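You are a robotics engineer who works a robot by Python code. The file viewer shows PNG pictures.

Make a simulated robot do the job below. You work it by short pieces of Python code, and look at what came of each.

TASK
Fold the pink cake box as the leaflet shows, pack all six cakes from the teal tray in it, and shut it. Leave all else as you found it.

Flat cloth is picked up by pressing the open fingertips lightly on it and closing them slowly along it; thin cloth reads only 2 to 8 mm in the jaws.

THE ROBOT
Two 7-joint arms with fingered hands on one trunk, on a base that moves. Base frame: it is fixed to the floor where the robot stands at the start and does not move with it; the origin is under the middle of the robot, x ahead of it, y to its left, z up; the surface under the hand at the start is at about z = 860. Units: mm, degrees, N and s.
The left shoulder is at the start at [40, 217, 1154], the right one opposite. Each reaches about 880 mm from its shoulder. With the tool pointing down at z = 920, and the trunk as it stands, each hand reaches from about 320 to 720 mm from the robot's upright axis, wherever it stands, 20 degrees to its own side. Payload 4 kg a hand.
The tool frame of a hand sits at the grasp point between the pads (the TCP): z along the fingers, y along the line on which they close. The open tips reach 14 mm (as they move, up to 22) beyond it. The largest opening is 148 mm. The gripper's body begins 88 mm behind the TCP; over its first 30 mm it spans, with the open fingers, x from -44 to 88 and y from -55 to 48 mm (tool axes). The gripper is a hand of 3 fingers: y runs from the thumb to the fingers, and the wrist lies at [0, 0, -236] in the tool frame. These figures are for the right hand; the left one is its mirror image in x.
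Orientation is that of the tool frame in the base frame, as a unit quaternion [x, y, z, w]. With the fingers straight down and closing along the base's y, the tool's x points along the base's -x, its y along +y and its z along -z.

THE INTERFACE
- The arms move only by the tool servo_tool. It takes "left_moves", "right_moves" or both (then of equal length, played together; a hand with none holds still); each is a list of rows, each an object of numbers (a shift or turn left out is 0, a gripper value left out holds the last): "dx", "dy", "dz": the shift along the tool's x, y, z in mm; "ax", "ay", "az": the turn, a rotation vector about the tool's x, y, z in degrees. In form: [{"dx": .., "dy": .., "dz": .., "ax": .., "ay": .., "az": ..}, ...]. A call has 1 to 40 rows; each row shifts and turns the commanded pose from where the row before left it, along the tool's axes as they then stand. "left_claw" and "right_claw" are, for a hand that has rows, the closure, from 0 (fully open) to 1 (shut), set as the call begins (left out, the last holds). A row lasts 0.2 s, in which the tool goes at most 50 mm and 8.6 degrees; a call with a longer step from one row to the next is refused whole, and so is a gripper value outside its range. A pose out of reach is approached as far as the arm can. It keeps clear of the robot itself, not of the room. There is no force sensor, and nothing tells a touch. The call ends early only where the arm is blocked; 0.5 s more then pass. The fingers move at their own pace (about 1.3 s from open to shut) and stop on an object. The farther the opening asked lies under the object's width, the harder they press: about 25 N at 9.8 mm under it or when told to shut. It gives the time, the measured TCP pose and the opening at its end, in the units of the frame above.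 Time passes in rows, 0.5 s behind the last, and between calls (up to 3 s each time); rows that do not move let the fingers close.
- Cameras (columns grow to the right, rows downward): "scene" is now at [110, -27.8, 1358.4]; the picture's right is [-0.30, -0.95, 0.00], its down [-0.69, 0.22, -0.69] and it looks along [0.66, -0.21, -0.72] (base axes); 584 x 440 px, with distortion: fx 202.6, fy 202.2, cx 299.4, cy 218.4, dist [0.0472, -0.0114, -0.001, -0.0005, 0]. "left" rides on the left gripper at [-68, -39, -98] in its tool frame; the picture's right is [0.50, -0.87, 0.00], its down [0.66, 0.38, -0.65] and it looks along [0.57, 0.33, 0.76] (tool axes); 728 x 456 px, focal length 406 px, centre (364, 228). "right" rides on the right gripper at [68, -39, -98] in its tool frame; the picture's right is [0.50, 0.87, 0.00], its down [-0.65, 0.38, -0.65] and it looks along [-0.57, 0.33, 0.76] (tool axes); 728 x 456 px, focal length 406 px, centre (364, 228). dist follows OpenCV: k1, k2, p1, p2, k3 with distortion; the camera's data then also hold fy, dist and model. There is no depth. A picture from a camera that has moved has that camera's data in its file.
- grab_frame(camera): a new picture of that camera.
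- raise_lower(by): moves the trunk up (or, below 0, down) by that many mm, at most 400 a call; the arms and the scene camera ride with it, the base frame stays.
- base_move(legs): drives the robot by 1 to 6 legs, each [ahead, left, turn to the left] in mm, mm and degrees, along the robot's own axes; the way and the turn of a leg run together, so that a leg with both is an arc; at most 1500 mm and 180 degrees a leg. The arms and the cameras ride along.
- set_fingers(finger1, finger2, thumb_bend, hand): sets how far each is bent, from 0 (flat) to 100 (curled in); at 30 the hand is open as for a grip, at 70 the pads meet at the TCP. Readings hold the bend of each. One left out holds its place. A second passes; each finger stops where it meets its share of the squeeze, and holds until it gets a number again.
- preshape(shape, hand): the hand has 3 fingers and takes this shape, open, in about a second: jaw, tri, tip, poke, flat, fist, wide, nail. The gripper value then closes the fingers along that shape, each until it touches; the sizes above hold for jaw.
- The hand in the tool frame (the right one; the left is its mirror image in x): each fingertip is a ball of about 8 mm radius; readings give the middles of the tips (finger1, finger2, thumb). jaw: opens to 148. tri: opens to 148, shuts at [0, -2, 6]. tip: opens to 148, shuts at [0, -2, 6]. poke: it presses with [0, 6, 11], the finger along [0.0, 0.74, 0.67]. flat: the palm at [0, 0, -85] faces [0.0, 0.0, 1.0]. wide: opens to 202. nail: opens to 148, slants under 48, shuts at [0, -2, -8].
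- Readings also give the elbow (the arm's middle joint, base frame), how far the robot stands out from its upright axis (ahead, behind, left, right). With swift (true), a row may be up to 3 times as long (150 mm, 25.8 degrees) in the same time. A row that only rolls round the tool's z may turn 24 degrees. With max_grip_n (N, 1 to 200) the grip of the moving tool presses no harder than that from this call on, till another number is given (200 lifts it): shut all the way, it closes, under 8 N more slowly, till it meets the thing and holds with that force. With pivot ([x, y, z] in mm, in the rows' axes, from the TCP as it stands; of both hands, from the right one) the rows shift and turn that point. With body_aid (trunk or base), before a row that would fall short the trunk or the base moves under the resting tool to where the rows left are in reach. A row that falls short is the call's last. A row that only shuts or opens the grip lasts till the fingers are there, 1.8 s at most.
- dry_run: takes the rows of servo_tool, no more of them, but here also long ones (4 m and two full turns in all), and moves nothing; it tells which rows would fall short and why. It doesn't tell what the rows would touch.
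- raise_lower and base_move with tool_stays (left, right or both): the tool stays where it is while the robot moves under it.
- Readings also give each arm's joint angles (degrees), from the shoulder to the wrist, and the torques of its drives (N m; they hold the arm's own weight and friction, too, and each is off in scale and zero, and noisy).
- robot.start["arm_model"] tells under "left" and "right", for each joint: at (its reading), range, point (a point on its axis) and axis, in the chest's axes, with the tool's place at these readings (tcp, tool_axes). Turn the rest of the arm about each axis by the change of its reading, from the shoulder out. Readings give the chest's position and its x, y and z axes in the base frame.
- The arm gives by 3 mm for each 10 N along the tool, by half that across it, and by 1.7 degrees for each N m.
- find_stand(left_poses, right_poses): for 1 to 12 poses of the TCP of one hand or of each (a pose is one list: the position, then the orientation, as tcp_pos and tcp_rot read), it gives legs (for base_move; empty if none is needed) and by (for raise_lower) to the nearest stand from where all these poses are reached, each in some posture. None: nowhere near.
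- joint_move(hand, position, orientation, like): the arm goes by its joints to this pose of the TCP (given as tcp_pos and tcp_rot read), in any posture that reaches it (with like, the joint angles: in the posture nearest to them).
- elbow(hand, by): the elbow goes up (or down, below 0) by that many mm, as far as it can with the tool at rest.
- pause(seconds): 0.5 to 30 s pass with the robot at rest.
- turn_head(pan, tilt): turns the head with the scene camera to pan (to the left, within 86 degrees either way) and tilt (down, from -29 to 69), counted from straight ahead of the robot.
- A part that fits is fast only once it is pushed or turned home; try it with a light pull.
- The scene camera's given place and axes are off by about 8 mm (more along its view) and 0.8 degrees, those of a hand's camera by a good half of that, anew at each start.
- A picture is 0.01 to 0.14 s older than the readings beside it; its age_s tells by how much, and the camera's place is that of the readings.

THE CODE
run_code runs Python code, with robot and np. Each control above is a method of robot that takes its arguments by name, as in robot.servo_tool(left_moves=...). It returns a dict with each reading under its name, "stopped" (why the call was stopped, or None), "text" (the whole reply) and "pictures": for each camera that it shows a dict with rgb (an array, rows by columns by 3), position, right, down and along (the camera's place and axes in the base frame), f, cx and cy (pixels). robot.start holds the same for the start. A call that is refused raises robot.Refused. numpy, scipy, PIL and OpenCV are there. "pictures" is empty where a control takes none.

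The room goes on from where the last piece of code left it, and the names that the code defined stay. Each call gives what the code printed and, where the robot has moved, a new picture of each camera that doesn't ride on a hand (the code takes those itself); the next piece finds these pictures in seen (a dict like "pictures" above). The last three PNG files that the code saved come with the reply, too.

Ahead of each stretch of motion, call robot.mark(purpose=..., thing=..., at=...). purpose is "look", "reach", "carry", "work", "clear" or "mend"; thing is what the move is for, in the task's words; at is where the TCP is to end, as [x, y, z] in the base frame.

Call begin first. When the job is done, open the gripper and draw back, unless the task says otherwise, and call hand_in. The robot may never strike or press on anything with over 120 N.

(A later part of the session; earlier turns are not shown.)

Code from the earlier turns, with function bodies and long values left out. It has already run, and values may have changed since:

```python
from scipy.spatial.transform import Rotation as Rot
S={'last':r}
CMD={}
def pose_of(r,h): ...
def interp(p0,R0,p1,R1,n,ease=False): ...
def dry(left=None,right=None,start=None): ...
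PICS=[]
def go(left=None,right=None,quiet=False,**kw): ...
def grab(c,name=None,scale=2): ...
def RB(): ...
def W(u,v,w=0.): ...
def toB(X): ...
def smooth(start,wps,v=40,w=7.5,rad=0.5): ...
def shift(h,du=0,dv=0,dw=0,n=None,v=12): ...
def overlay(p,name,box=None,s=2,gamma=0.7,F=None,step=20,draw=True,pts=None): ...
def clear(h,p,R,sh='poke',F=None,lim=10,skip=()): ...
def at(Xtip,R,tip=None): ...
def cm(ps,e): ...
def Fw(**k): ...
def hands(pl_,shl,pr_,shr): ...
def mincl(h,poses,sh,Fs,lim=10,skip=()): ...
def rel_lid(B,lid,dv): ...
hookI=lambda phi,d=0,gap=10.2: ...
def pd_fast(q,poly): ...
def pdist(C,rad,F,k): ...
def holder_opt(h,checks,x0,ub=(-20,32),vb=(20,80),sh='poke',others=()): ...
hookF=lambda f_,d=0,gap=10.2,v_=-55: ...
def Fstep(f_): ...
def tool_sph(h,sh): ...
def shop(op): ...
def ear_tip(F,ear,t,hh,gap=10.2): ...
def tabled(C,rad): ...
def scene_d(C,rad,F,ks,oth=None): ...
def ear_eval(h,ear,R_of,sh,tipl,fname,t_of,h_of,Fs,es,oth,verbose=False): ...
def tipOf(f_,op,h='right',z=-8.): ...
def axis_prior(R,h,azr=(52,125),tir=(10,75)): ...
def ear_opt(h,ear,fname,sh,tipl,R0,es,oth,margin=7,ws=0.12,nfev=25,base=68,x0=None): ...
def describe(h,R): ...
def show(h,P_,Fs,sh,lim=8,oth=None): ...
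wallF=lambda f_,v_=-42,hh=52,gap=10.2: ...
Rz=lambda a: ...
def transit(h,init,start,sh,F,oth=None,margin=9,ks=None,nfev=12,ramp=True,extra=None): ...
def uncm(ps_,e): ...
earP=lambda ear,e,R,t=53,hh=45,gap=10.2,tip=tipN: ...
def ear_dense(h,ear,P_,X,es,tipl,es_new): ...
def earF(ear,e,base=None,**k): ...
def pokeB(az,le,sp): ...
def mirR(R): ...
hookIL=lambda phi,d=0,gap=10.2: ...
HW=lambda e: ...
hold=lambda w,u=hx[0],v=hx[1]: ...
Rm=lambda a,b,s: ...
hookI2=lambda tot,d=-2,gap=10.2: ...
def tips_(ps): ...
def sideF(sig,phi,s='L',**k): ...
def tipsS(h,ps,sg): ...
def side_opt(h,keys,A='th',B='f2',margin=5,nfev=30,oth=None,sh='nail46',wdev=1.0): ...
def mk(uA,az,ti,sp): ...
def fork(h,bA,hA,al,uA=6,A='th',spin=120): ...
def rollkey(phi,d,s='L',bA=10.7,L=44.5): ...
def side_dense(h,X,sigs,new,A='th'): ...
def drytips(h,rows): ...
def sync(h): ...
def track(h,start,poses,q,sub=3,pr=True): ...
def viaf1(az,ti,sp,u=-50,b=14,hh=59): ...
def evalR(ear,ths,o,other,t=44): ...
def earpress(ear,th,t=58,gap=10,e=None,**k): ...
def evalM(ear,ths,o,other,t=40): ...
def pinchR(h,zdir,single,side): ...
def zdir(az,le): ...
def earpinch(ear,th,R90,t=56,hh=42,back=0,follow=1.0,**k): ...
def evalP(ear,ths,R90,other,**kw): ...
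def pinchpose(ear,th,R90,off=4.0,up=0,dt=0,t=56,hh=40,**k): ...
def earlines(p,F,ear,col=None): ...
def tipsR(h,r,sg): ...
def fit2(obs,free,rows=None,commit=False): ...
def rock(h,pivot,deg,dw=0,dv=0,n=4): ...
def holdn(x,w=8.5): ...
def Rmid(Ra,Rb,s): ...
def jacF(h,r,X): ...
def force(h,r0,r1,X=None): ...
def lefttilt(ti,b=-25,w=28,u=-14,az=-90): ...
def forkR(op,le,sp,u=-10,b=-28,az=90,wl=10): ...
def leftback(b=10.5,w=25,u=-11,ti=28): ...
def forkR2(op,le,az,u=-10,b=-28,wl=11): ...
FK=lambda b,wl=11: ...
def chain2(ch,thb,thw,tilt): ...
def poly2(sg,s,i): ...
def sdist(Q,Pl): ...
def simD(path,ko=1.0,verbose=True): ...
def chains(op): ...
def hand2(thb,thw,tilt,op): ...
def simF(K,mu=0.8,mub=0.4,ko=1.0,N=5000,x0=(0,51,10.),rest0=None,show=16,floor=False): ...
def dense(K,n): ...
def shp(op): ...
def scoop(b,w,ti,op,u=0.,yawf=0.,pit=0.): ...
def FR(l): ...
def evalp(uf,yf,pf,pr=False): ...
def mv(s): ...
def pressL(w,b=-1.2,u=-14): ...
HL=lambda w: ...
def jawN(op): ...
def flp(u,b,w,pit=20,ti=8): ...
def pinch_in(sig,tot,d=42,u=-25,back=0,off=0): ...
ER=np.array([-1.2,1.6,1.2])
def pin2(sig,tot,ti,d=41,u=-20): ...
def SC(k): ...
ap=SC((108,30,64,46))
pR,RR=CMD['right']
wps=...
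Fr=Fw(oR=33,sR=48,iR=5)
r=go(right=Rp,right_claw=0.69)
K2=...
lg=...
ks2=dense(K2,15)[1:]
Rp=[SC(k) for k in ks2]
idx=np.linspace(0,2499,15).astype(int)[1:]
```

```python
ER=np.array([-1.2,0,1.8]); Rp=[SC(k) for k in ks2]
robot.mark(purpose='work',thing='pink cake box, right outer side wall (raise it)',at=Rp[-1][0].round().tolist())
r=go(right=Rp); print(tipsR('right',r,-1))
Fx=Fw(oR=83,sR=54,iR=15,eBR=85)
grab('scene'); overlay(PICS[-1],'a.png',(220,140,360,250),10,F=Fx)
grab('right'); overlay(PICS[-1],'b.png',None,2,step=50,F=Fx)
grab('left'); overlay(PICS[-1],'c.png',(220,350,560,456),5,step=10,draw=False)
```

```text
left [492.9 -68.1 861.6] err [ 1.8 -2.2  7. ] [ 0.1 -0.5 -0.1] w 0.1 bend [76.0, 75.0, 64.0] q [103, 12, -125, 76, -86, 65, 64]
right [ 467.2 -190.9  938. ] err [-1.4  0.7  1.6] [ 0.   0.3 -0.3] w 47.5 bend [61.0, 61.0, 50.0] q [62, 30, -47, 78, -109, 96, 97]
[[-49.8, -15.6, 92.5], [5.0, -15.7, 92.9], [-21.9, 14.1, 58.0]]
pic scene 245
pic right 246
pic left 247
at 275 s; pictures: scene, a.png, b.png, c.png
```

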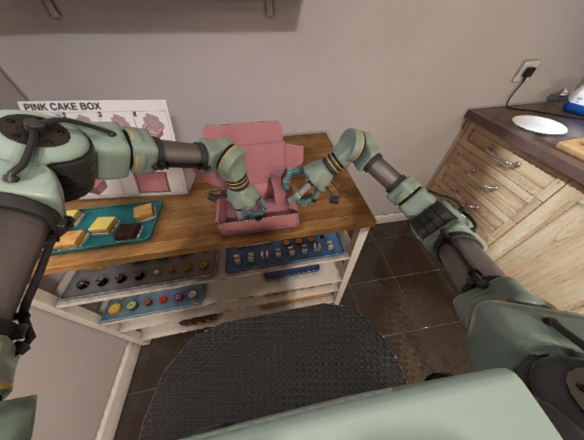

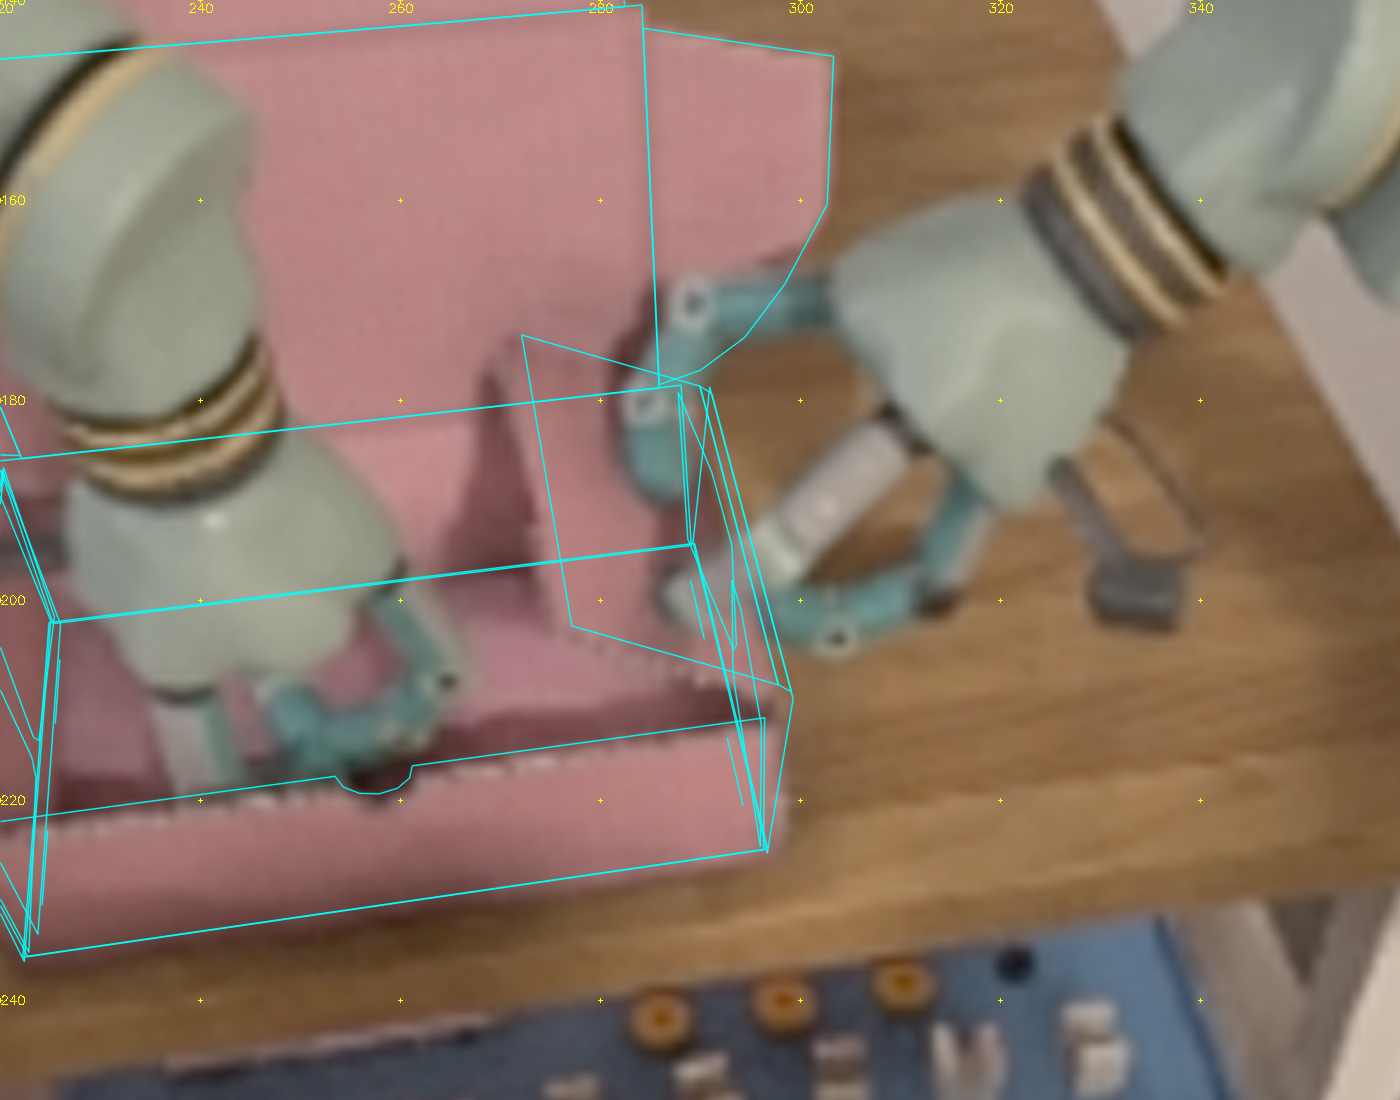

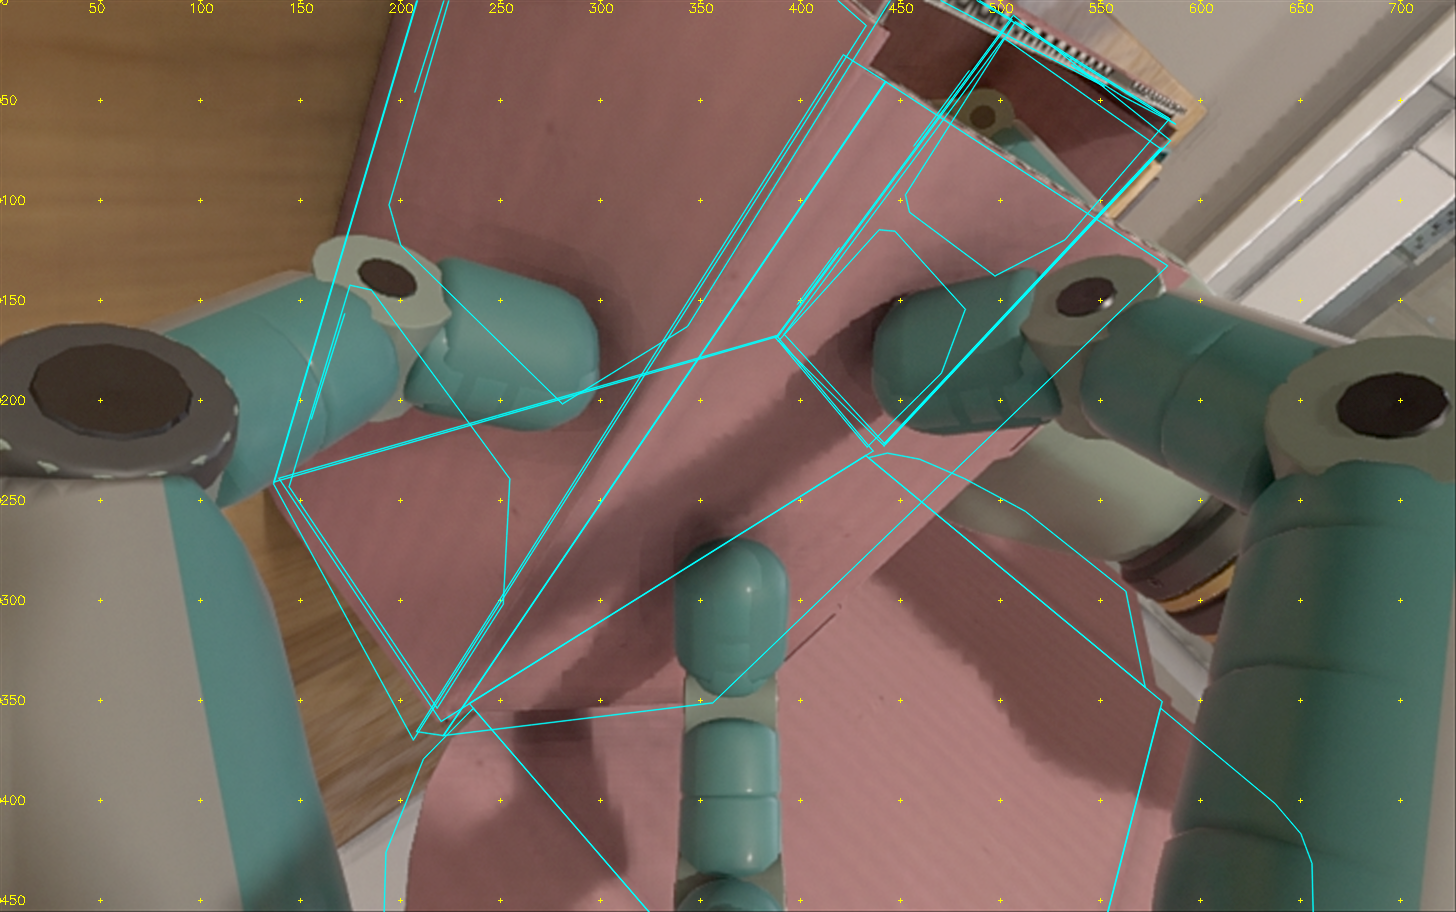

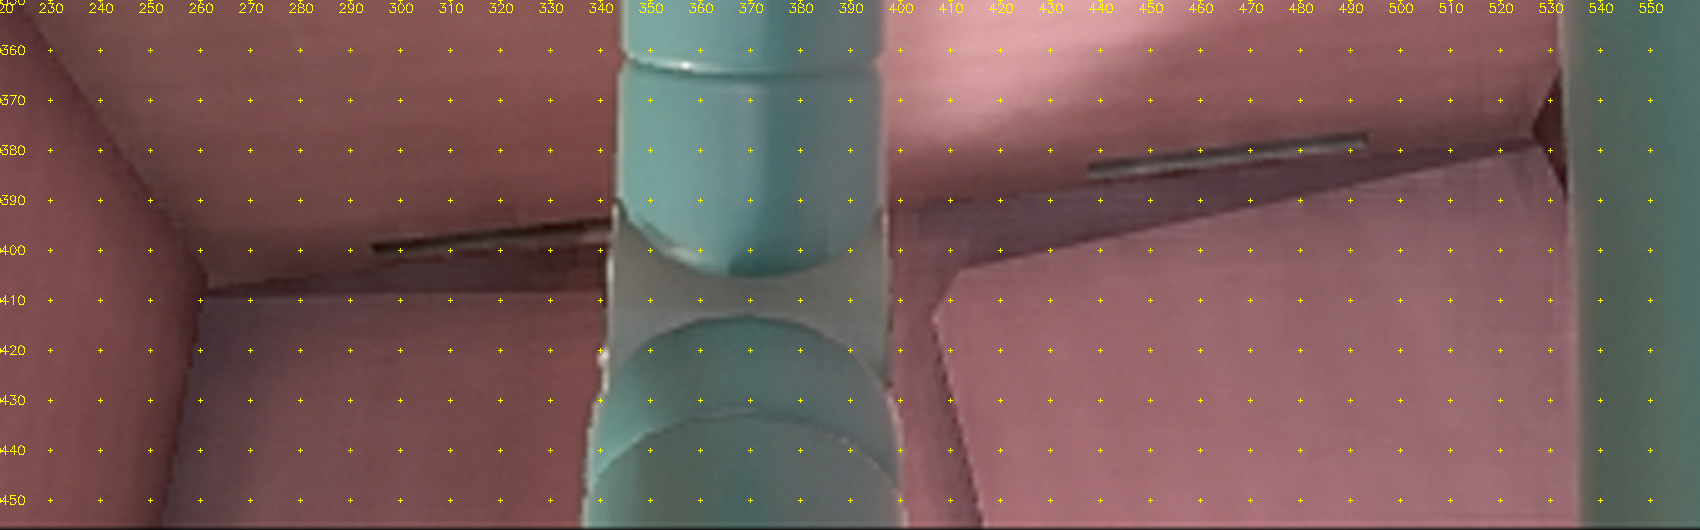

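```python
ER=np.array([-1.4,0.7,1.6])
def RL_(k):
    b,w,ti,op=k; u=np.interp(ti,[8,20,50],(-5,-12,-22)); p=np.interp(ti,[8,20,50],(3,2,0))
    return cm(scoop(b,w,ti,op,u=u,pit=p),ER)
K3=np.array([(15,58,50,46),(14.3,58,41,46),(14,57.5,32,46),(14,55,24,46),(14,52,20,46)],float)
Rp=[RL_(k) for k in dense(K3,8)[1:]]
robot.mark(purpose='work',thing='pink cake box, right inner wall (roll it down inside)',at=Rp[-1][0].round().tolist())
r0=S['last']; r=go(right=Rp); print(tipsR('right',r,-1),r['right_fingertips']); force('right',r0,r)
Fx=Fw(oR=87,sR=82,iR=35,eBR=88,eFR=88)
grab('scene'); overlay(PICS[-1],'a.png',(220,140,360,250),10,F=Fx)
grab('right'); overlay(PICS[-1],'b.png',None,2,step=50,F=Fx)
grab('left'); overlay(PICS[-1],'c.png',(220,350,560,456),5,step=10,draw=False)
```

```text
left [492.8 -68.1 861.6] err [ 1.7 -2.2  7. ] [ 0.1 -0.5 -0.1] w 0.1 bend [76.0, 75.0, 64.0] q [103, 12, -125, 76, -86, 65, 64]
right [ 477.5 -185.4  918.8] err [-1.9  1.4  3.8] [ 0.1  0.  -0.2] w 47.9 bend [62.0, 61.0, 50.0] q [76, 23, -66, 77, -129, 106, 106]
[[-40.6, -30.5, 69.3], [14.1, -30.3, 70.6], [-12.1, 13.1, 54.3]] [[27.6, 15.6, -8.4], [-27.2, 15.4, -7.9], [-0.6, -30.7, -8.3]]
right pushes with (box frame) [ 5.3 -1.7 -4.9] res [ 0.76 -2.47  0.05 -0.41 -0.25  0.24  0.  ]
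pic scene 248
pic right 249
pic left 250
at 277 s; pictures: scene, a.png, b.png, c.png
```

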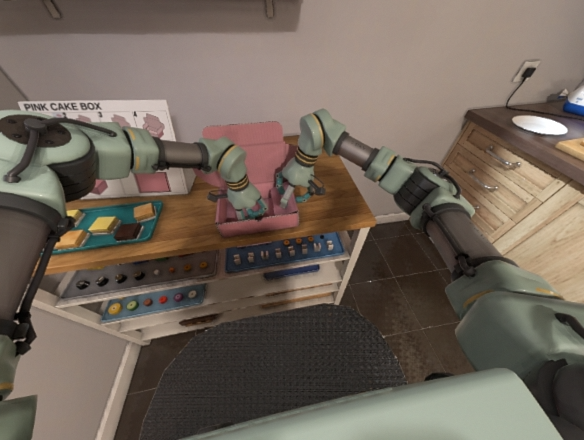

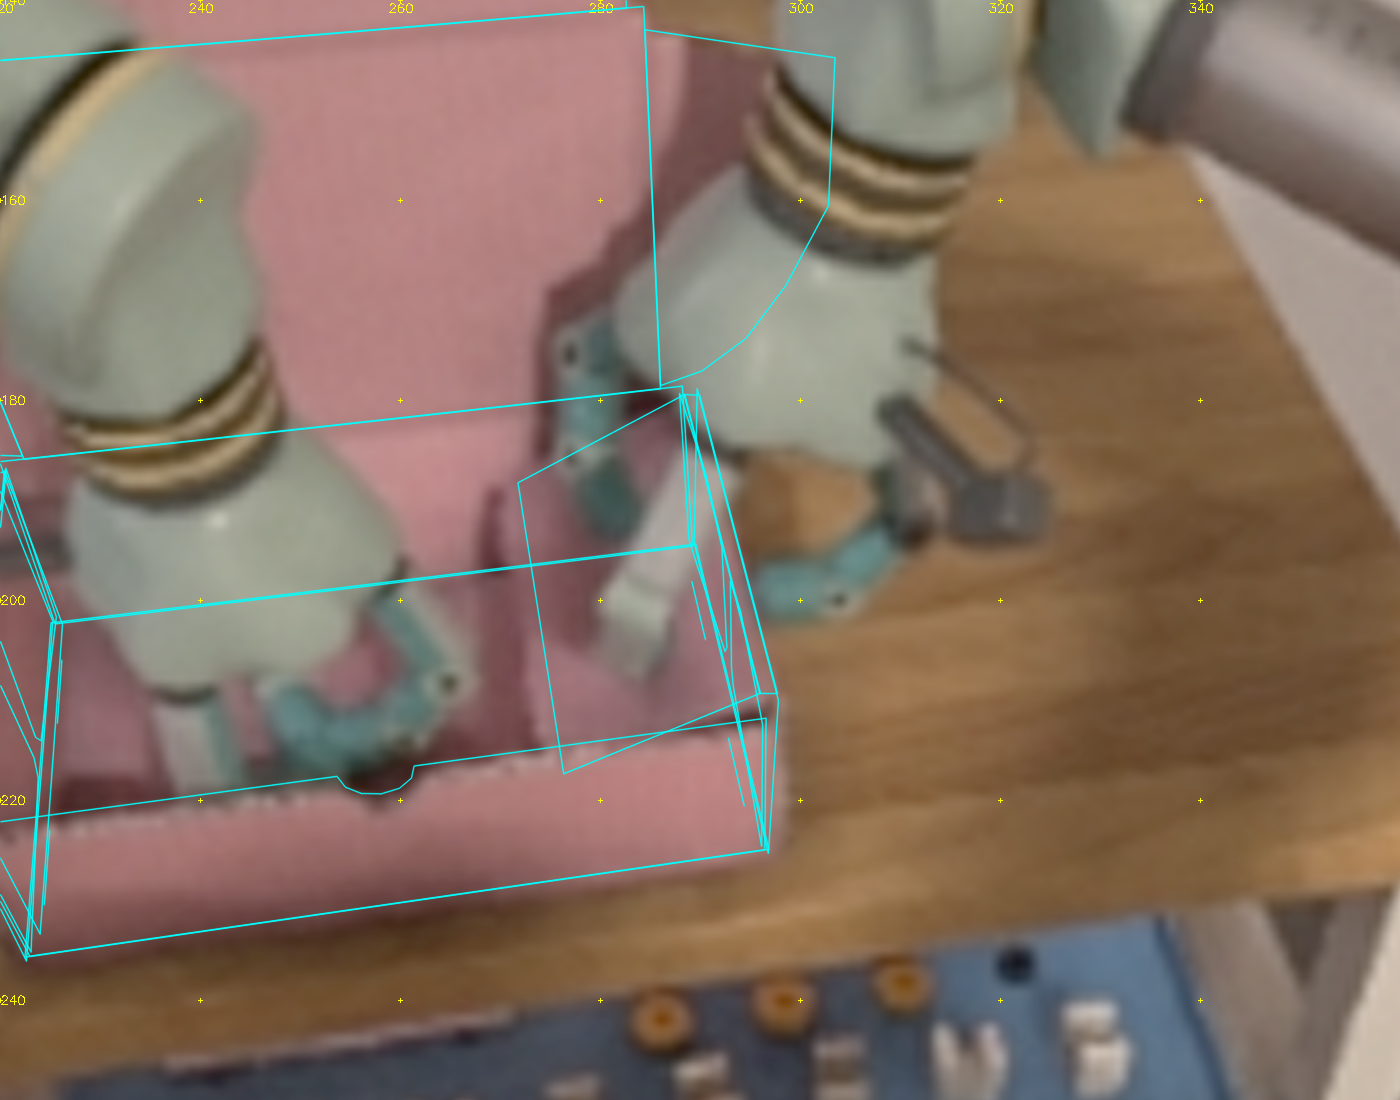

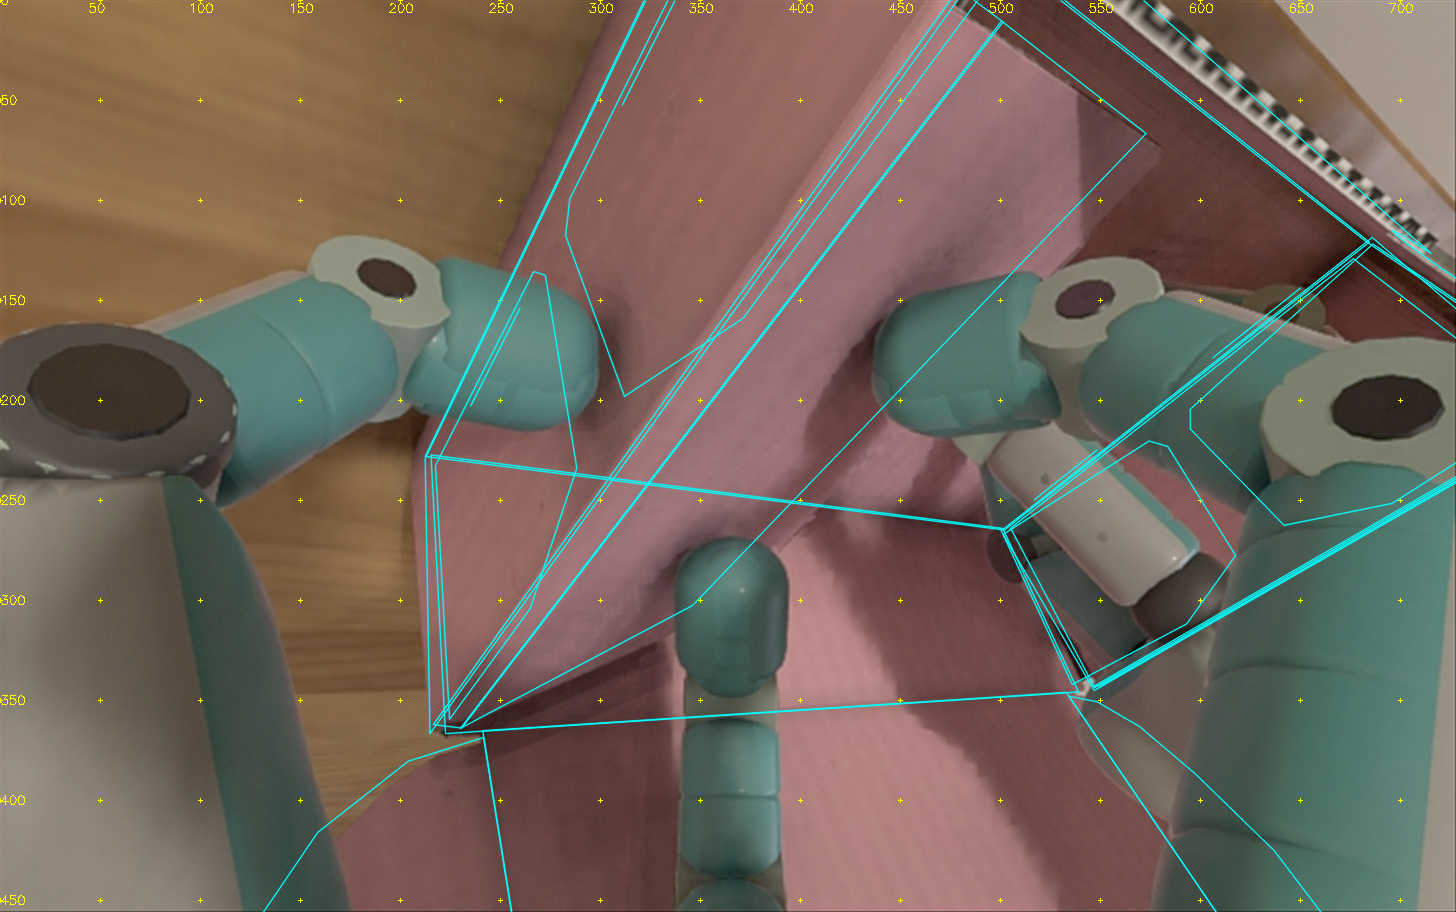

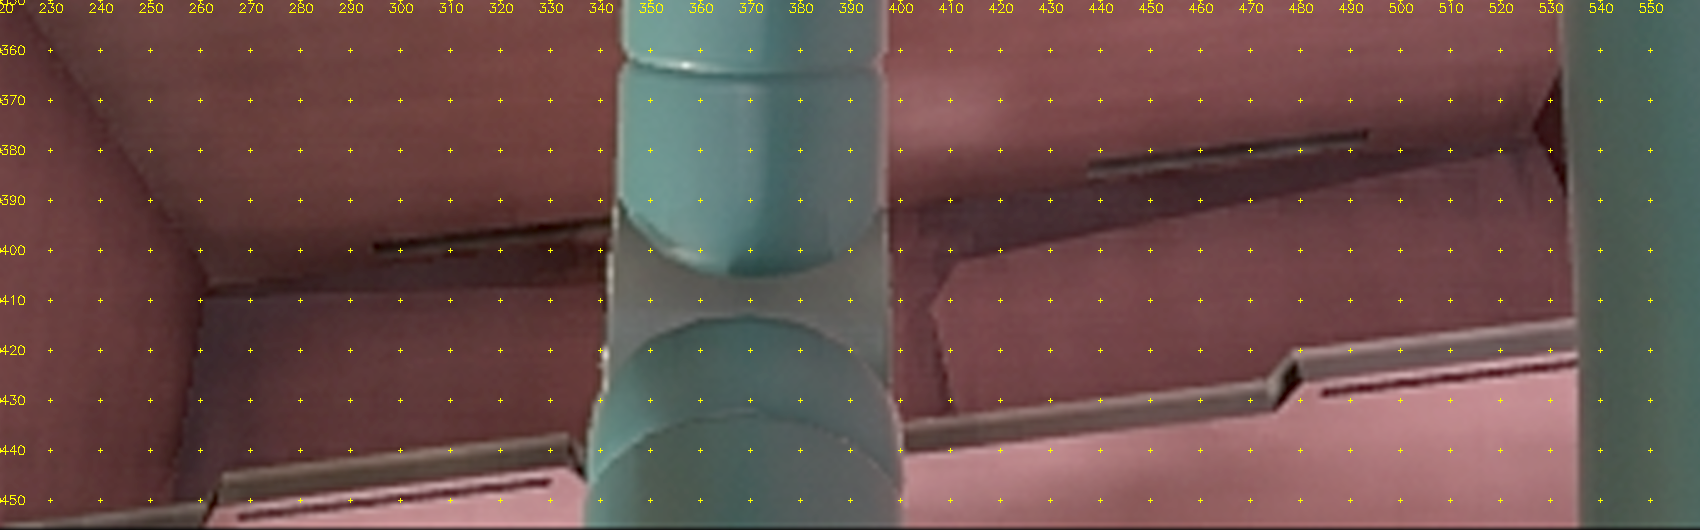

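```python
K4=np.array([(14,52,20,46),(13.8,44,14,46),(13,33,9,46),(12.3,22,6,46)],float)
Rp=[RL_(k) for k in dense(K4,8)[1:]]
print(mincl('right',[uncm(p_,ER) for p_ in Rp],'nail46',Fw(oR=87,sR=90,iR=65),lim=12,skip=('iR','sR','oR','eFR','eBR')),hands(pose_of(S['last'],'left'),'nail0',Rp[-1],'nail46'))
robot.mark(purpose='work',thing='pink cake box, right inner wall (roll it down inside)',at=Rp[-1][0].round().tolist())
r0=S['last']; r=go(right=Rp); print(tipsR('right',r,-1),r['right_fingertips']); force('right',r0,r)
Fx=Fw(oR=87,sR=90,iR=65,eBR=88,eFR=88)
grab('scene'); overlay(PICS[-1],'a.png',(220,140,360,250),10,F=Fx)
grab('right'); overlay(PICS[-1],'b.png',None,2,step=50,F=Fx)
grab('left'); overlay(PICS[-1],'c.png',(220,330,560,456),5,step=10,draw=False)
```

```text
{'F:f11': 10.1, 'F:f12': 10.1} (43.2, 'f21', 'f11')
left [492.9 -68.1 861.6] err [ 1.8 -2.2  7. ] [ 0.1 -0.5 -0.1] w 0.1 bend [76.0, 75.0, 64.0] q [103, 12, -125, 76, -86, 65, 64]
right [ 485.2 -185.3  879.1] err [-1.7  0.9  1.9] [-0.2  0.3 -0.3] w 47.2 bend [61.0, 61.0, 50.0] q [79, 17, -77, 73, -137, 109, 108]
[[-32.0, -34.3, 24.9], [21.8, -34.0, 28.0], [-4.8, 11.8, 22.5]] [[26.7, 15.4, -7.4], [-27.2, 15.4, -7.9], [-0.6, -30.7, -8.3]]
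right pushes with (box frame) [-3.5 -1.5  5.7] res [-0.08 -0.08  0.14 -0.39  0.04  0.   -0.01]
pic scene 251
pic right 252
pic left 253
at 279 s; pictures: scene, a.png, b.png, c.png
```

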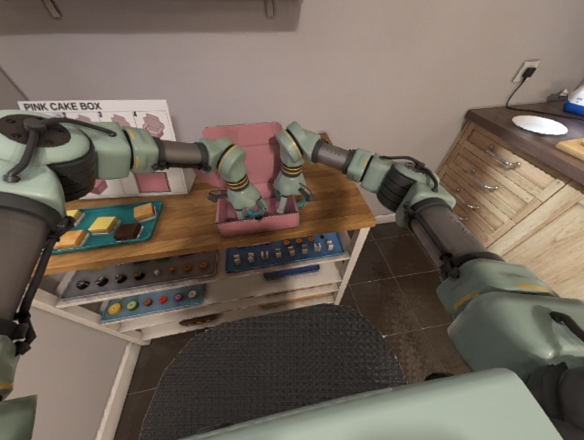

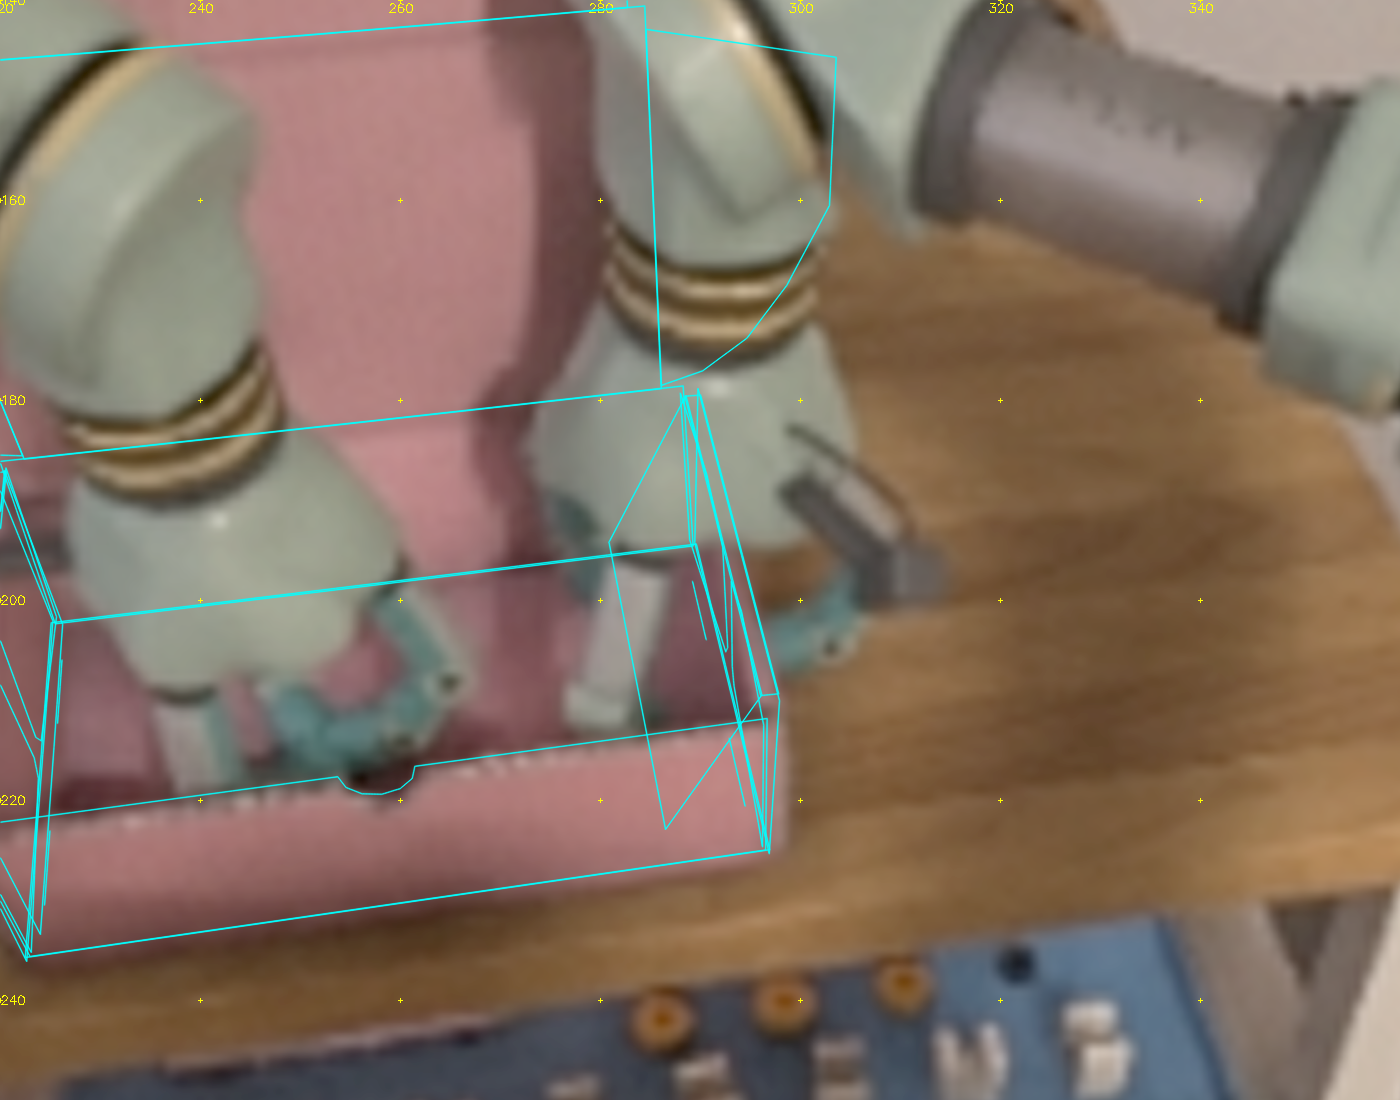

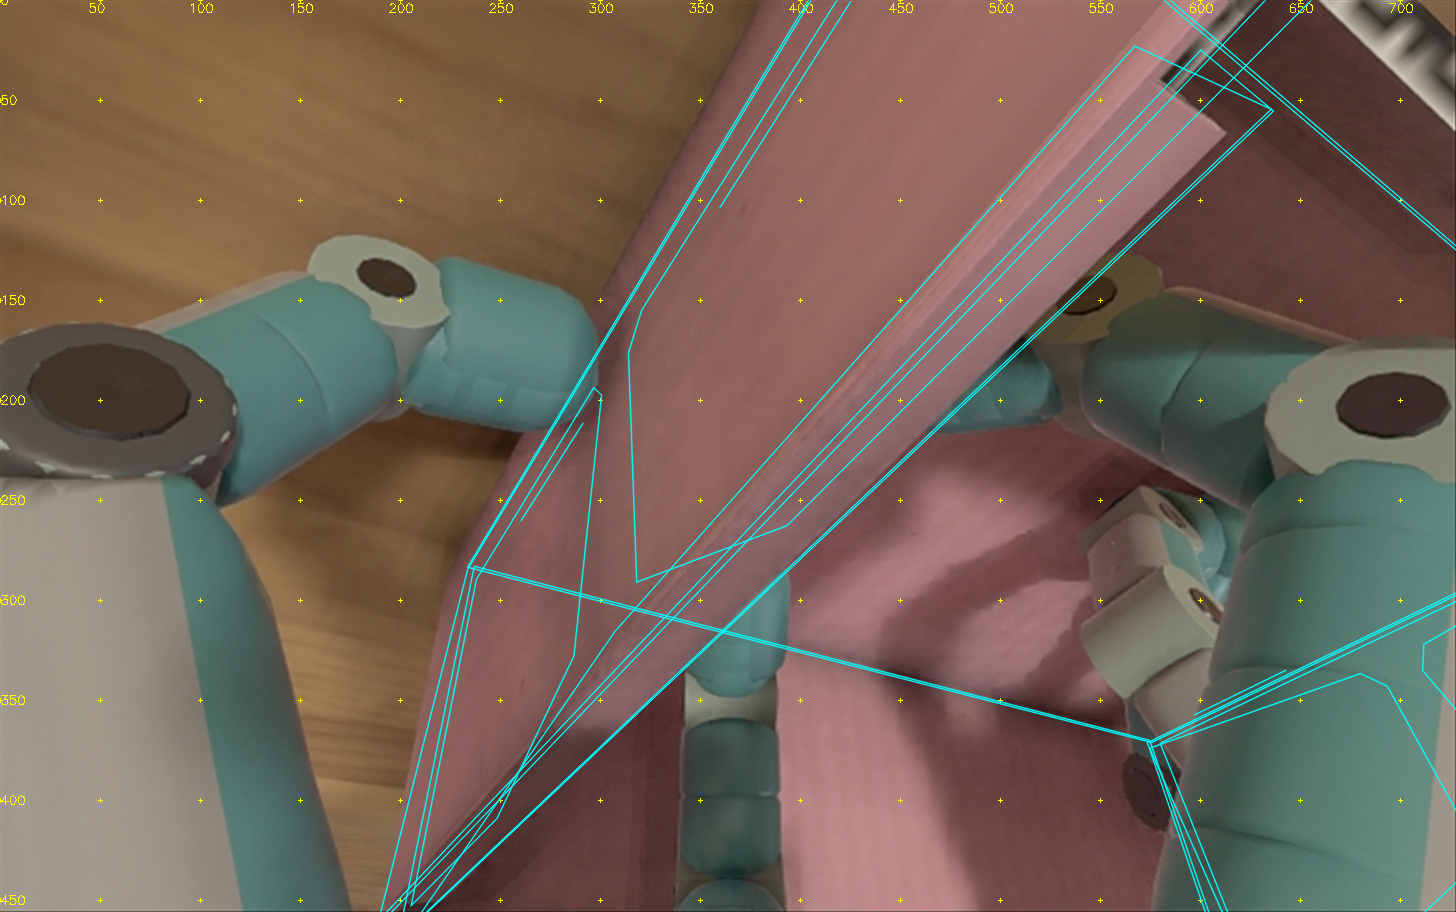

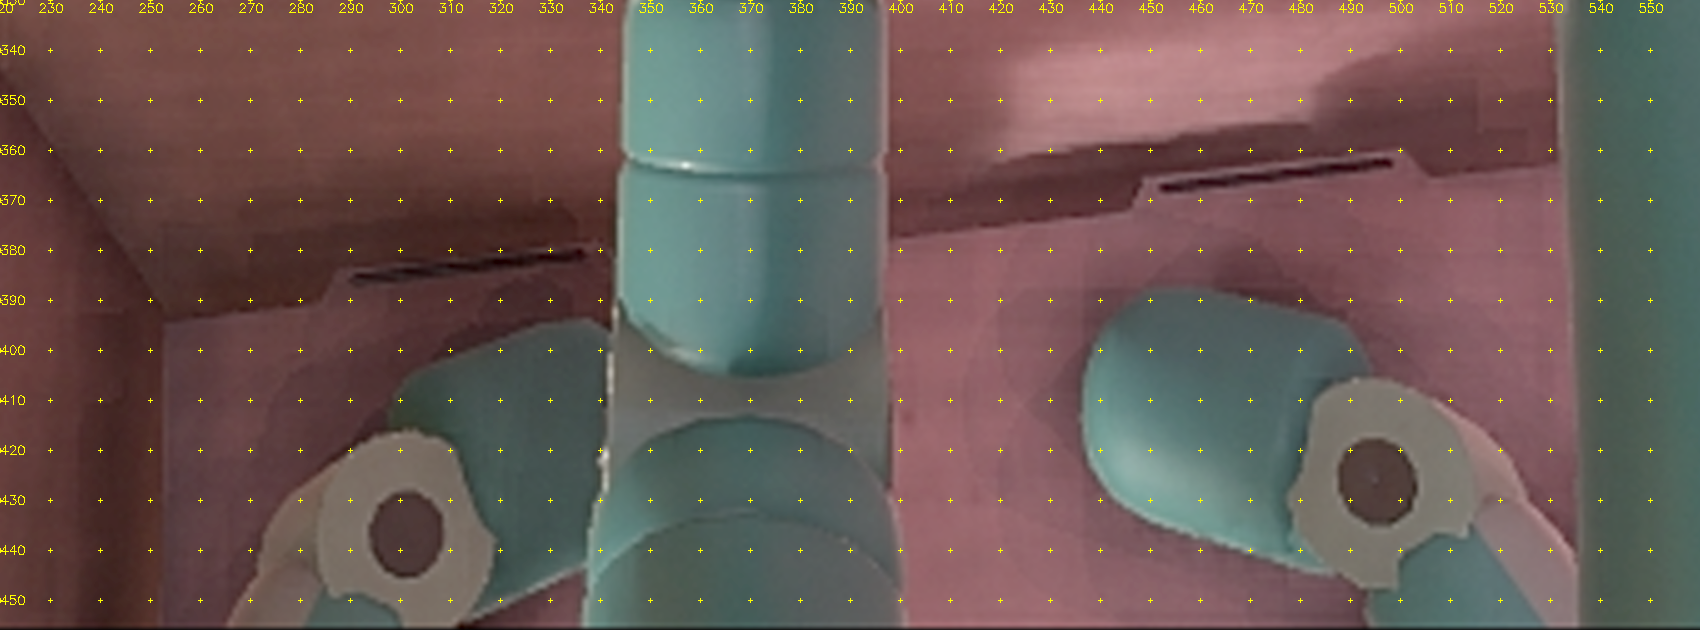

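```python
Lp=shift('left',0,0,-6,n=2)
pR,RR=CMD['right']
R2=pokeB(90,2,-180); R2=Rot.from_rotvec(RB().apply([0,-1,0])*np.radians(1))*R2
t1=(W(-5,-(116-14),6.5)-ER,R2); t2=(W(-5,-(116-6),7)-ER,R2)
print(toB(pR+ER).round(1),clear('right',*uncm(t1,ER),'nail32',F=Fx,lim=8,skip=('iR','eFR','eBR')))
Rp=interp(pR,RR,*t1,2)+interp(*t1,*t2,4)
robot.mark(purpose='work',thing='pink cake box, right inner wall (press out against the ears)',at=t2[0].round().tolist())
r0=S['last']; r=go(left=Lp,right=Rp,right_claw=1.0,max_grip_n=200); print(tipsR('right',r,-1),r['right_fingertips']); force('right',r0,r); force('left',r0,r)
grab('right'); overlay(PICS[-1],'b.png',None,2,step=50,draw=False)
grab('left'); overlay(PICS[-1],'c.png',(220,330,560,456),5,step=10,draw=False)
```

```text
[ -4.7 -96.6  17. ] {'base:f10': 7.8, 'oR:th0': 0.7, 'table:th0': 7.0}
left [492.7 -68.1 861.4] err [ 1.6 -2.2 12.8] [-0.3 -0.6 -0.1] w 0.1 bend [76.0, 75.0, 64.0] q [102, 11, -125, 75, -86, 65, 64]
right [ 484.1 -191.8  872.3] err [-1.   7.7  5.1] [ 0.5 -0.1  0.2] w 33.6 bend [67.0, 66.0, 49.0] q [80, 15, -80, 69, -137, 111, 106]
[[-22.4, -28.2, 15.3], [11.9, -28.1, 16.9], [-5.2, 18.9, 16.4]] [[16.9, 15.4, -4.4], [-17.4, 15.3, -5.4], [-0.2, -31.6, -7.3]]
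right pushes with (box frame) [  1.1 -13.2  -4.1] res [ 0.06 -2.4  -0.17  0.42 -0.35  0.22 -0.04]
left pushes with (box frame) [ 0.3  1.6 -8.6] res [ 0.24 -0.7  -0.43 -0.71  0.16  0.01 -0.06]
pic right 254
pic left 255
at 282 s; pictures: scene, b.png, c.png
```

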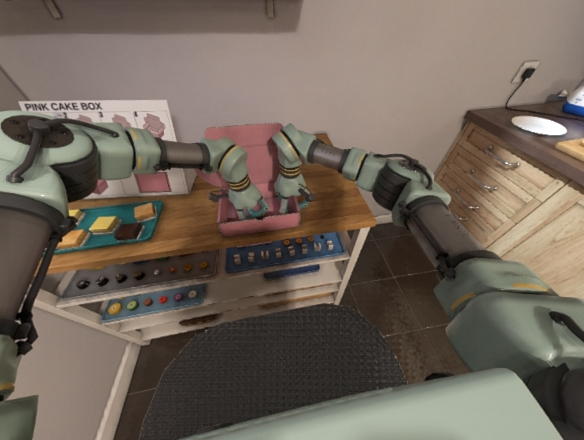

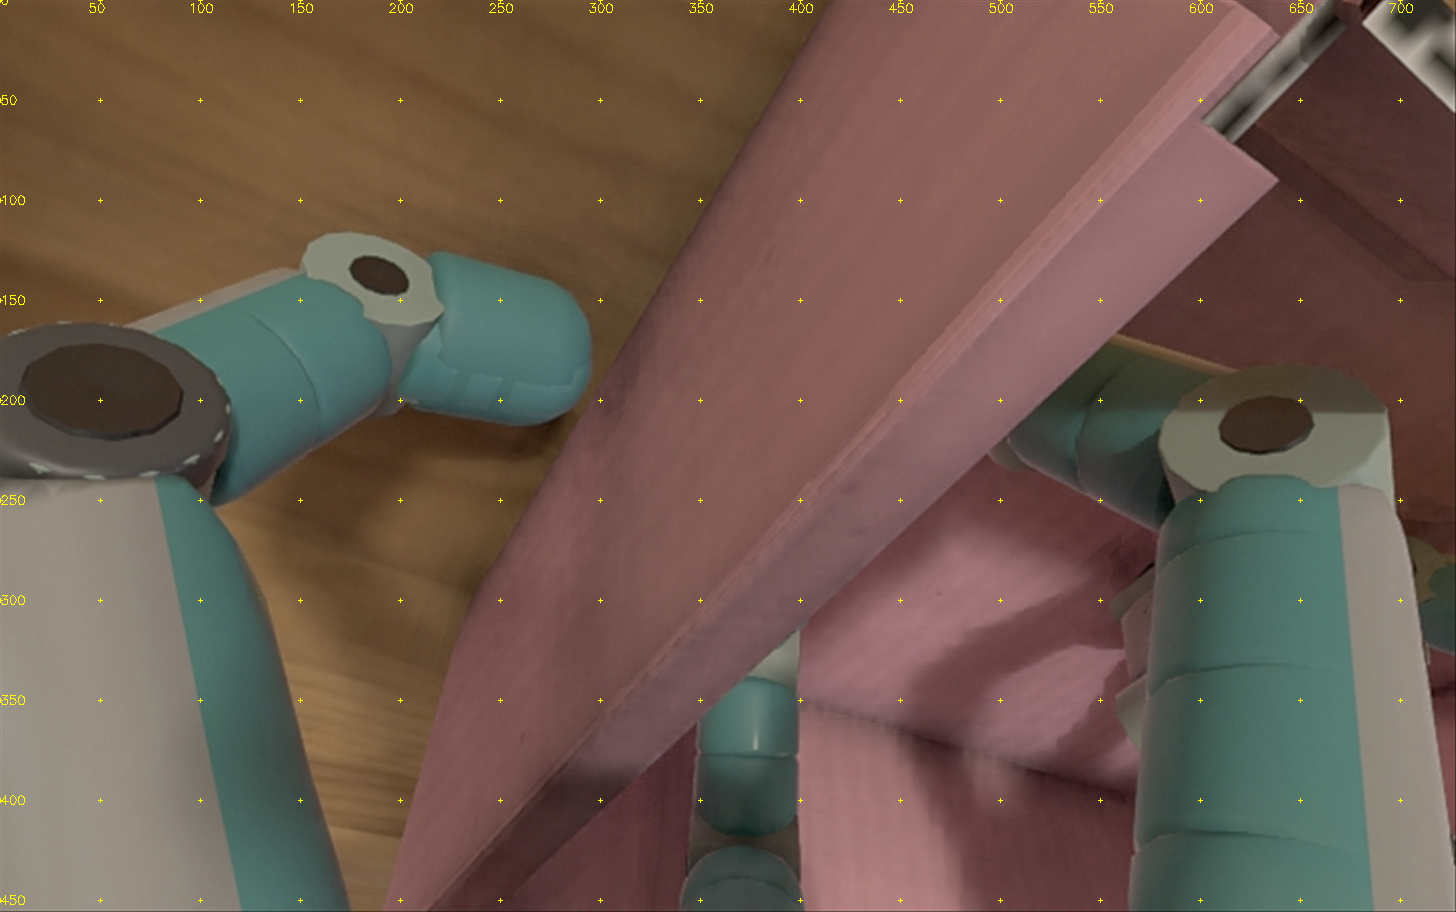

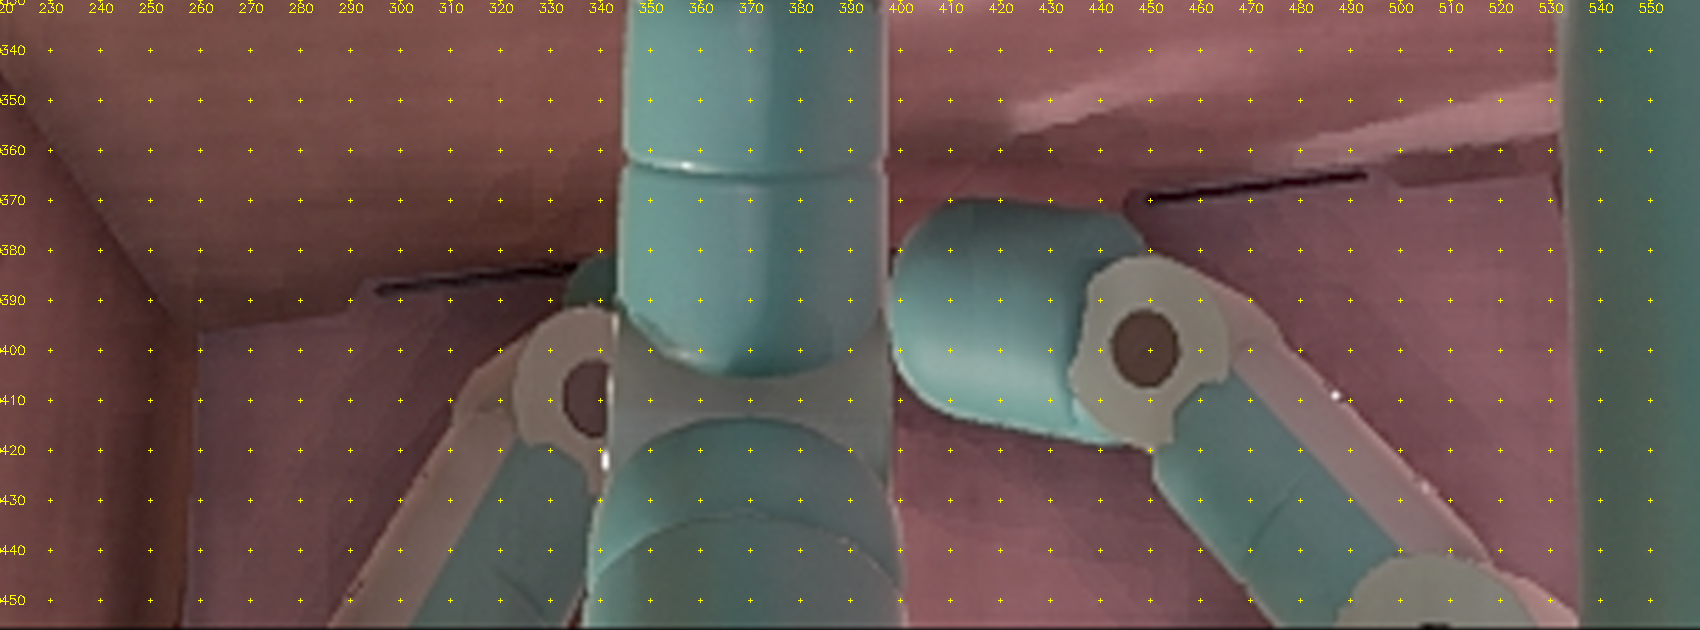

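```python
Lp=shift('left',0,0,-4,n=2); Rp=[CMD['right']]+shift('right',0,-18,9,n=4)
robot.mark(purpose='work',thing='pink cake box, right inner wall (press out against the ears)',at=Rp[-1][0].round().tolist())
r=go(left=Lp,right=Rp); print(tipsR('right',r,-1),r['right_fingertips']); force('right',r0,r); force('left',r0,r)
grab('right'); overlay(PICS[-1],'b.png',None,2,step=50,draw=False)
grab('left'); overlay(PICS[-1],'c.png',(220,330,560,456),5,step=10,draw=False)
```

```text
left [492.4 -73.7 861.2] err [ 1.3 -7.8 16.6] [-0.5 -0.6 -0. ] w 0.1 bend [76.0, 75.0, 86.0] q [102, 11, -125, 75, -86, 65, 65]
right [ 480.8 -207.9  873.4] err [-2.2  9.5 -2.8] [0.5 0.2 0.2] w 1.0 bend [74.0, 74.0, 58.0] q [81, 18, -80, 71, -136, 111, 105]
[[-10.4, -2.1, 15.6], [-1.6, -1.6, 17.4], [-7.2, 19.1, 20.9]] [[3.5, 5.6, -3.8], [-5.3, 5.2, -5.5], [0.3, -15.3, -10.0]]
right pushes with (box frame) [  0.1 -17.4  12.2] res [-0.42 -2.36  0.14  0.86 -0.44  0.26 -0.15]
left pushes with (box frame) [  3.3   9.1 -14.9] res [ 0.85 -0.57 -0.33  0.71 -0.11 -0.04 -0.08]
pic right 256
pic left 257
at 284 s; pictures: scene, b.png, c.png
```

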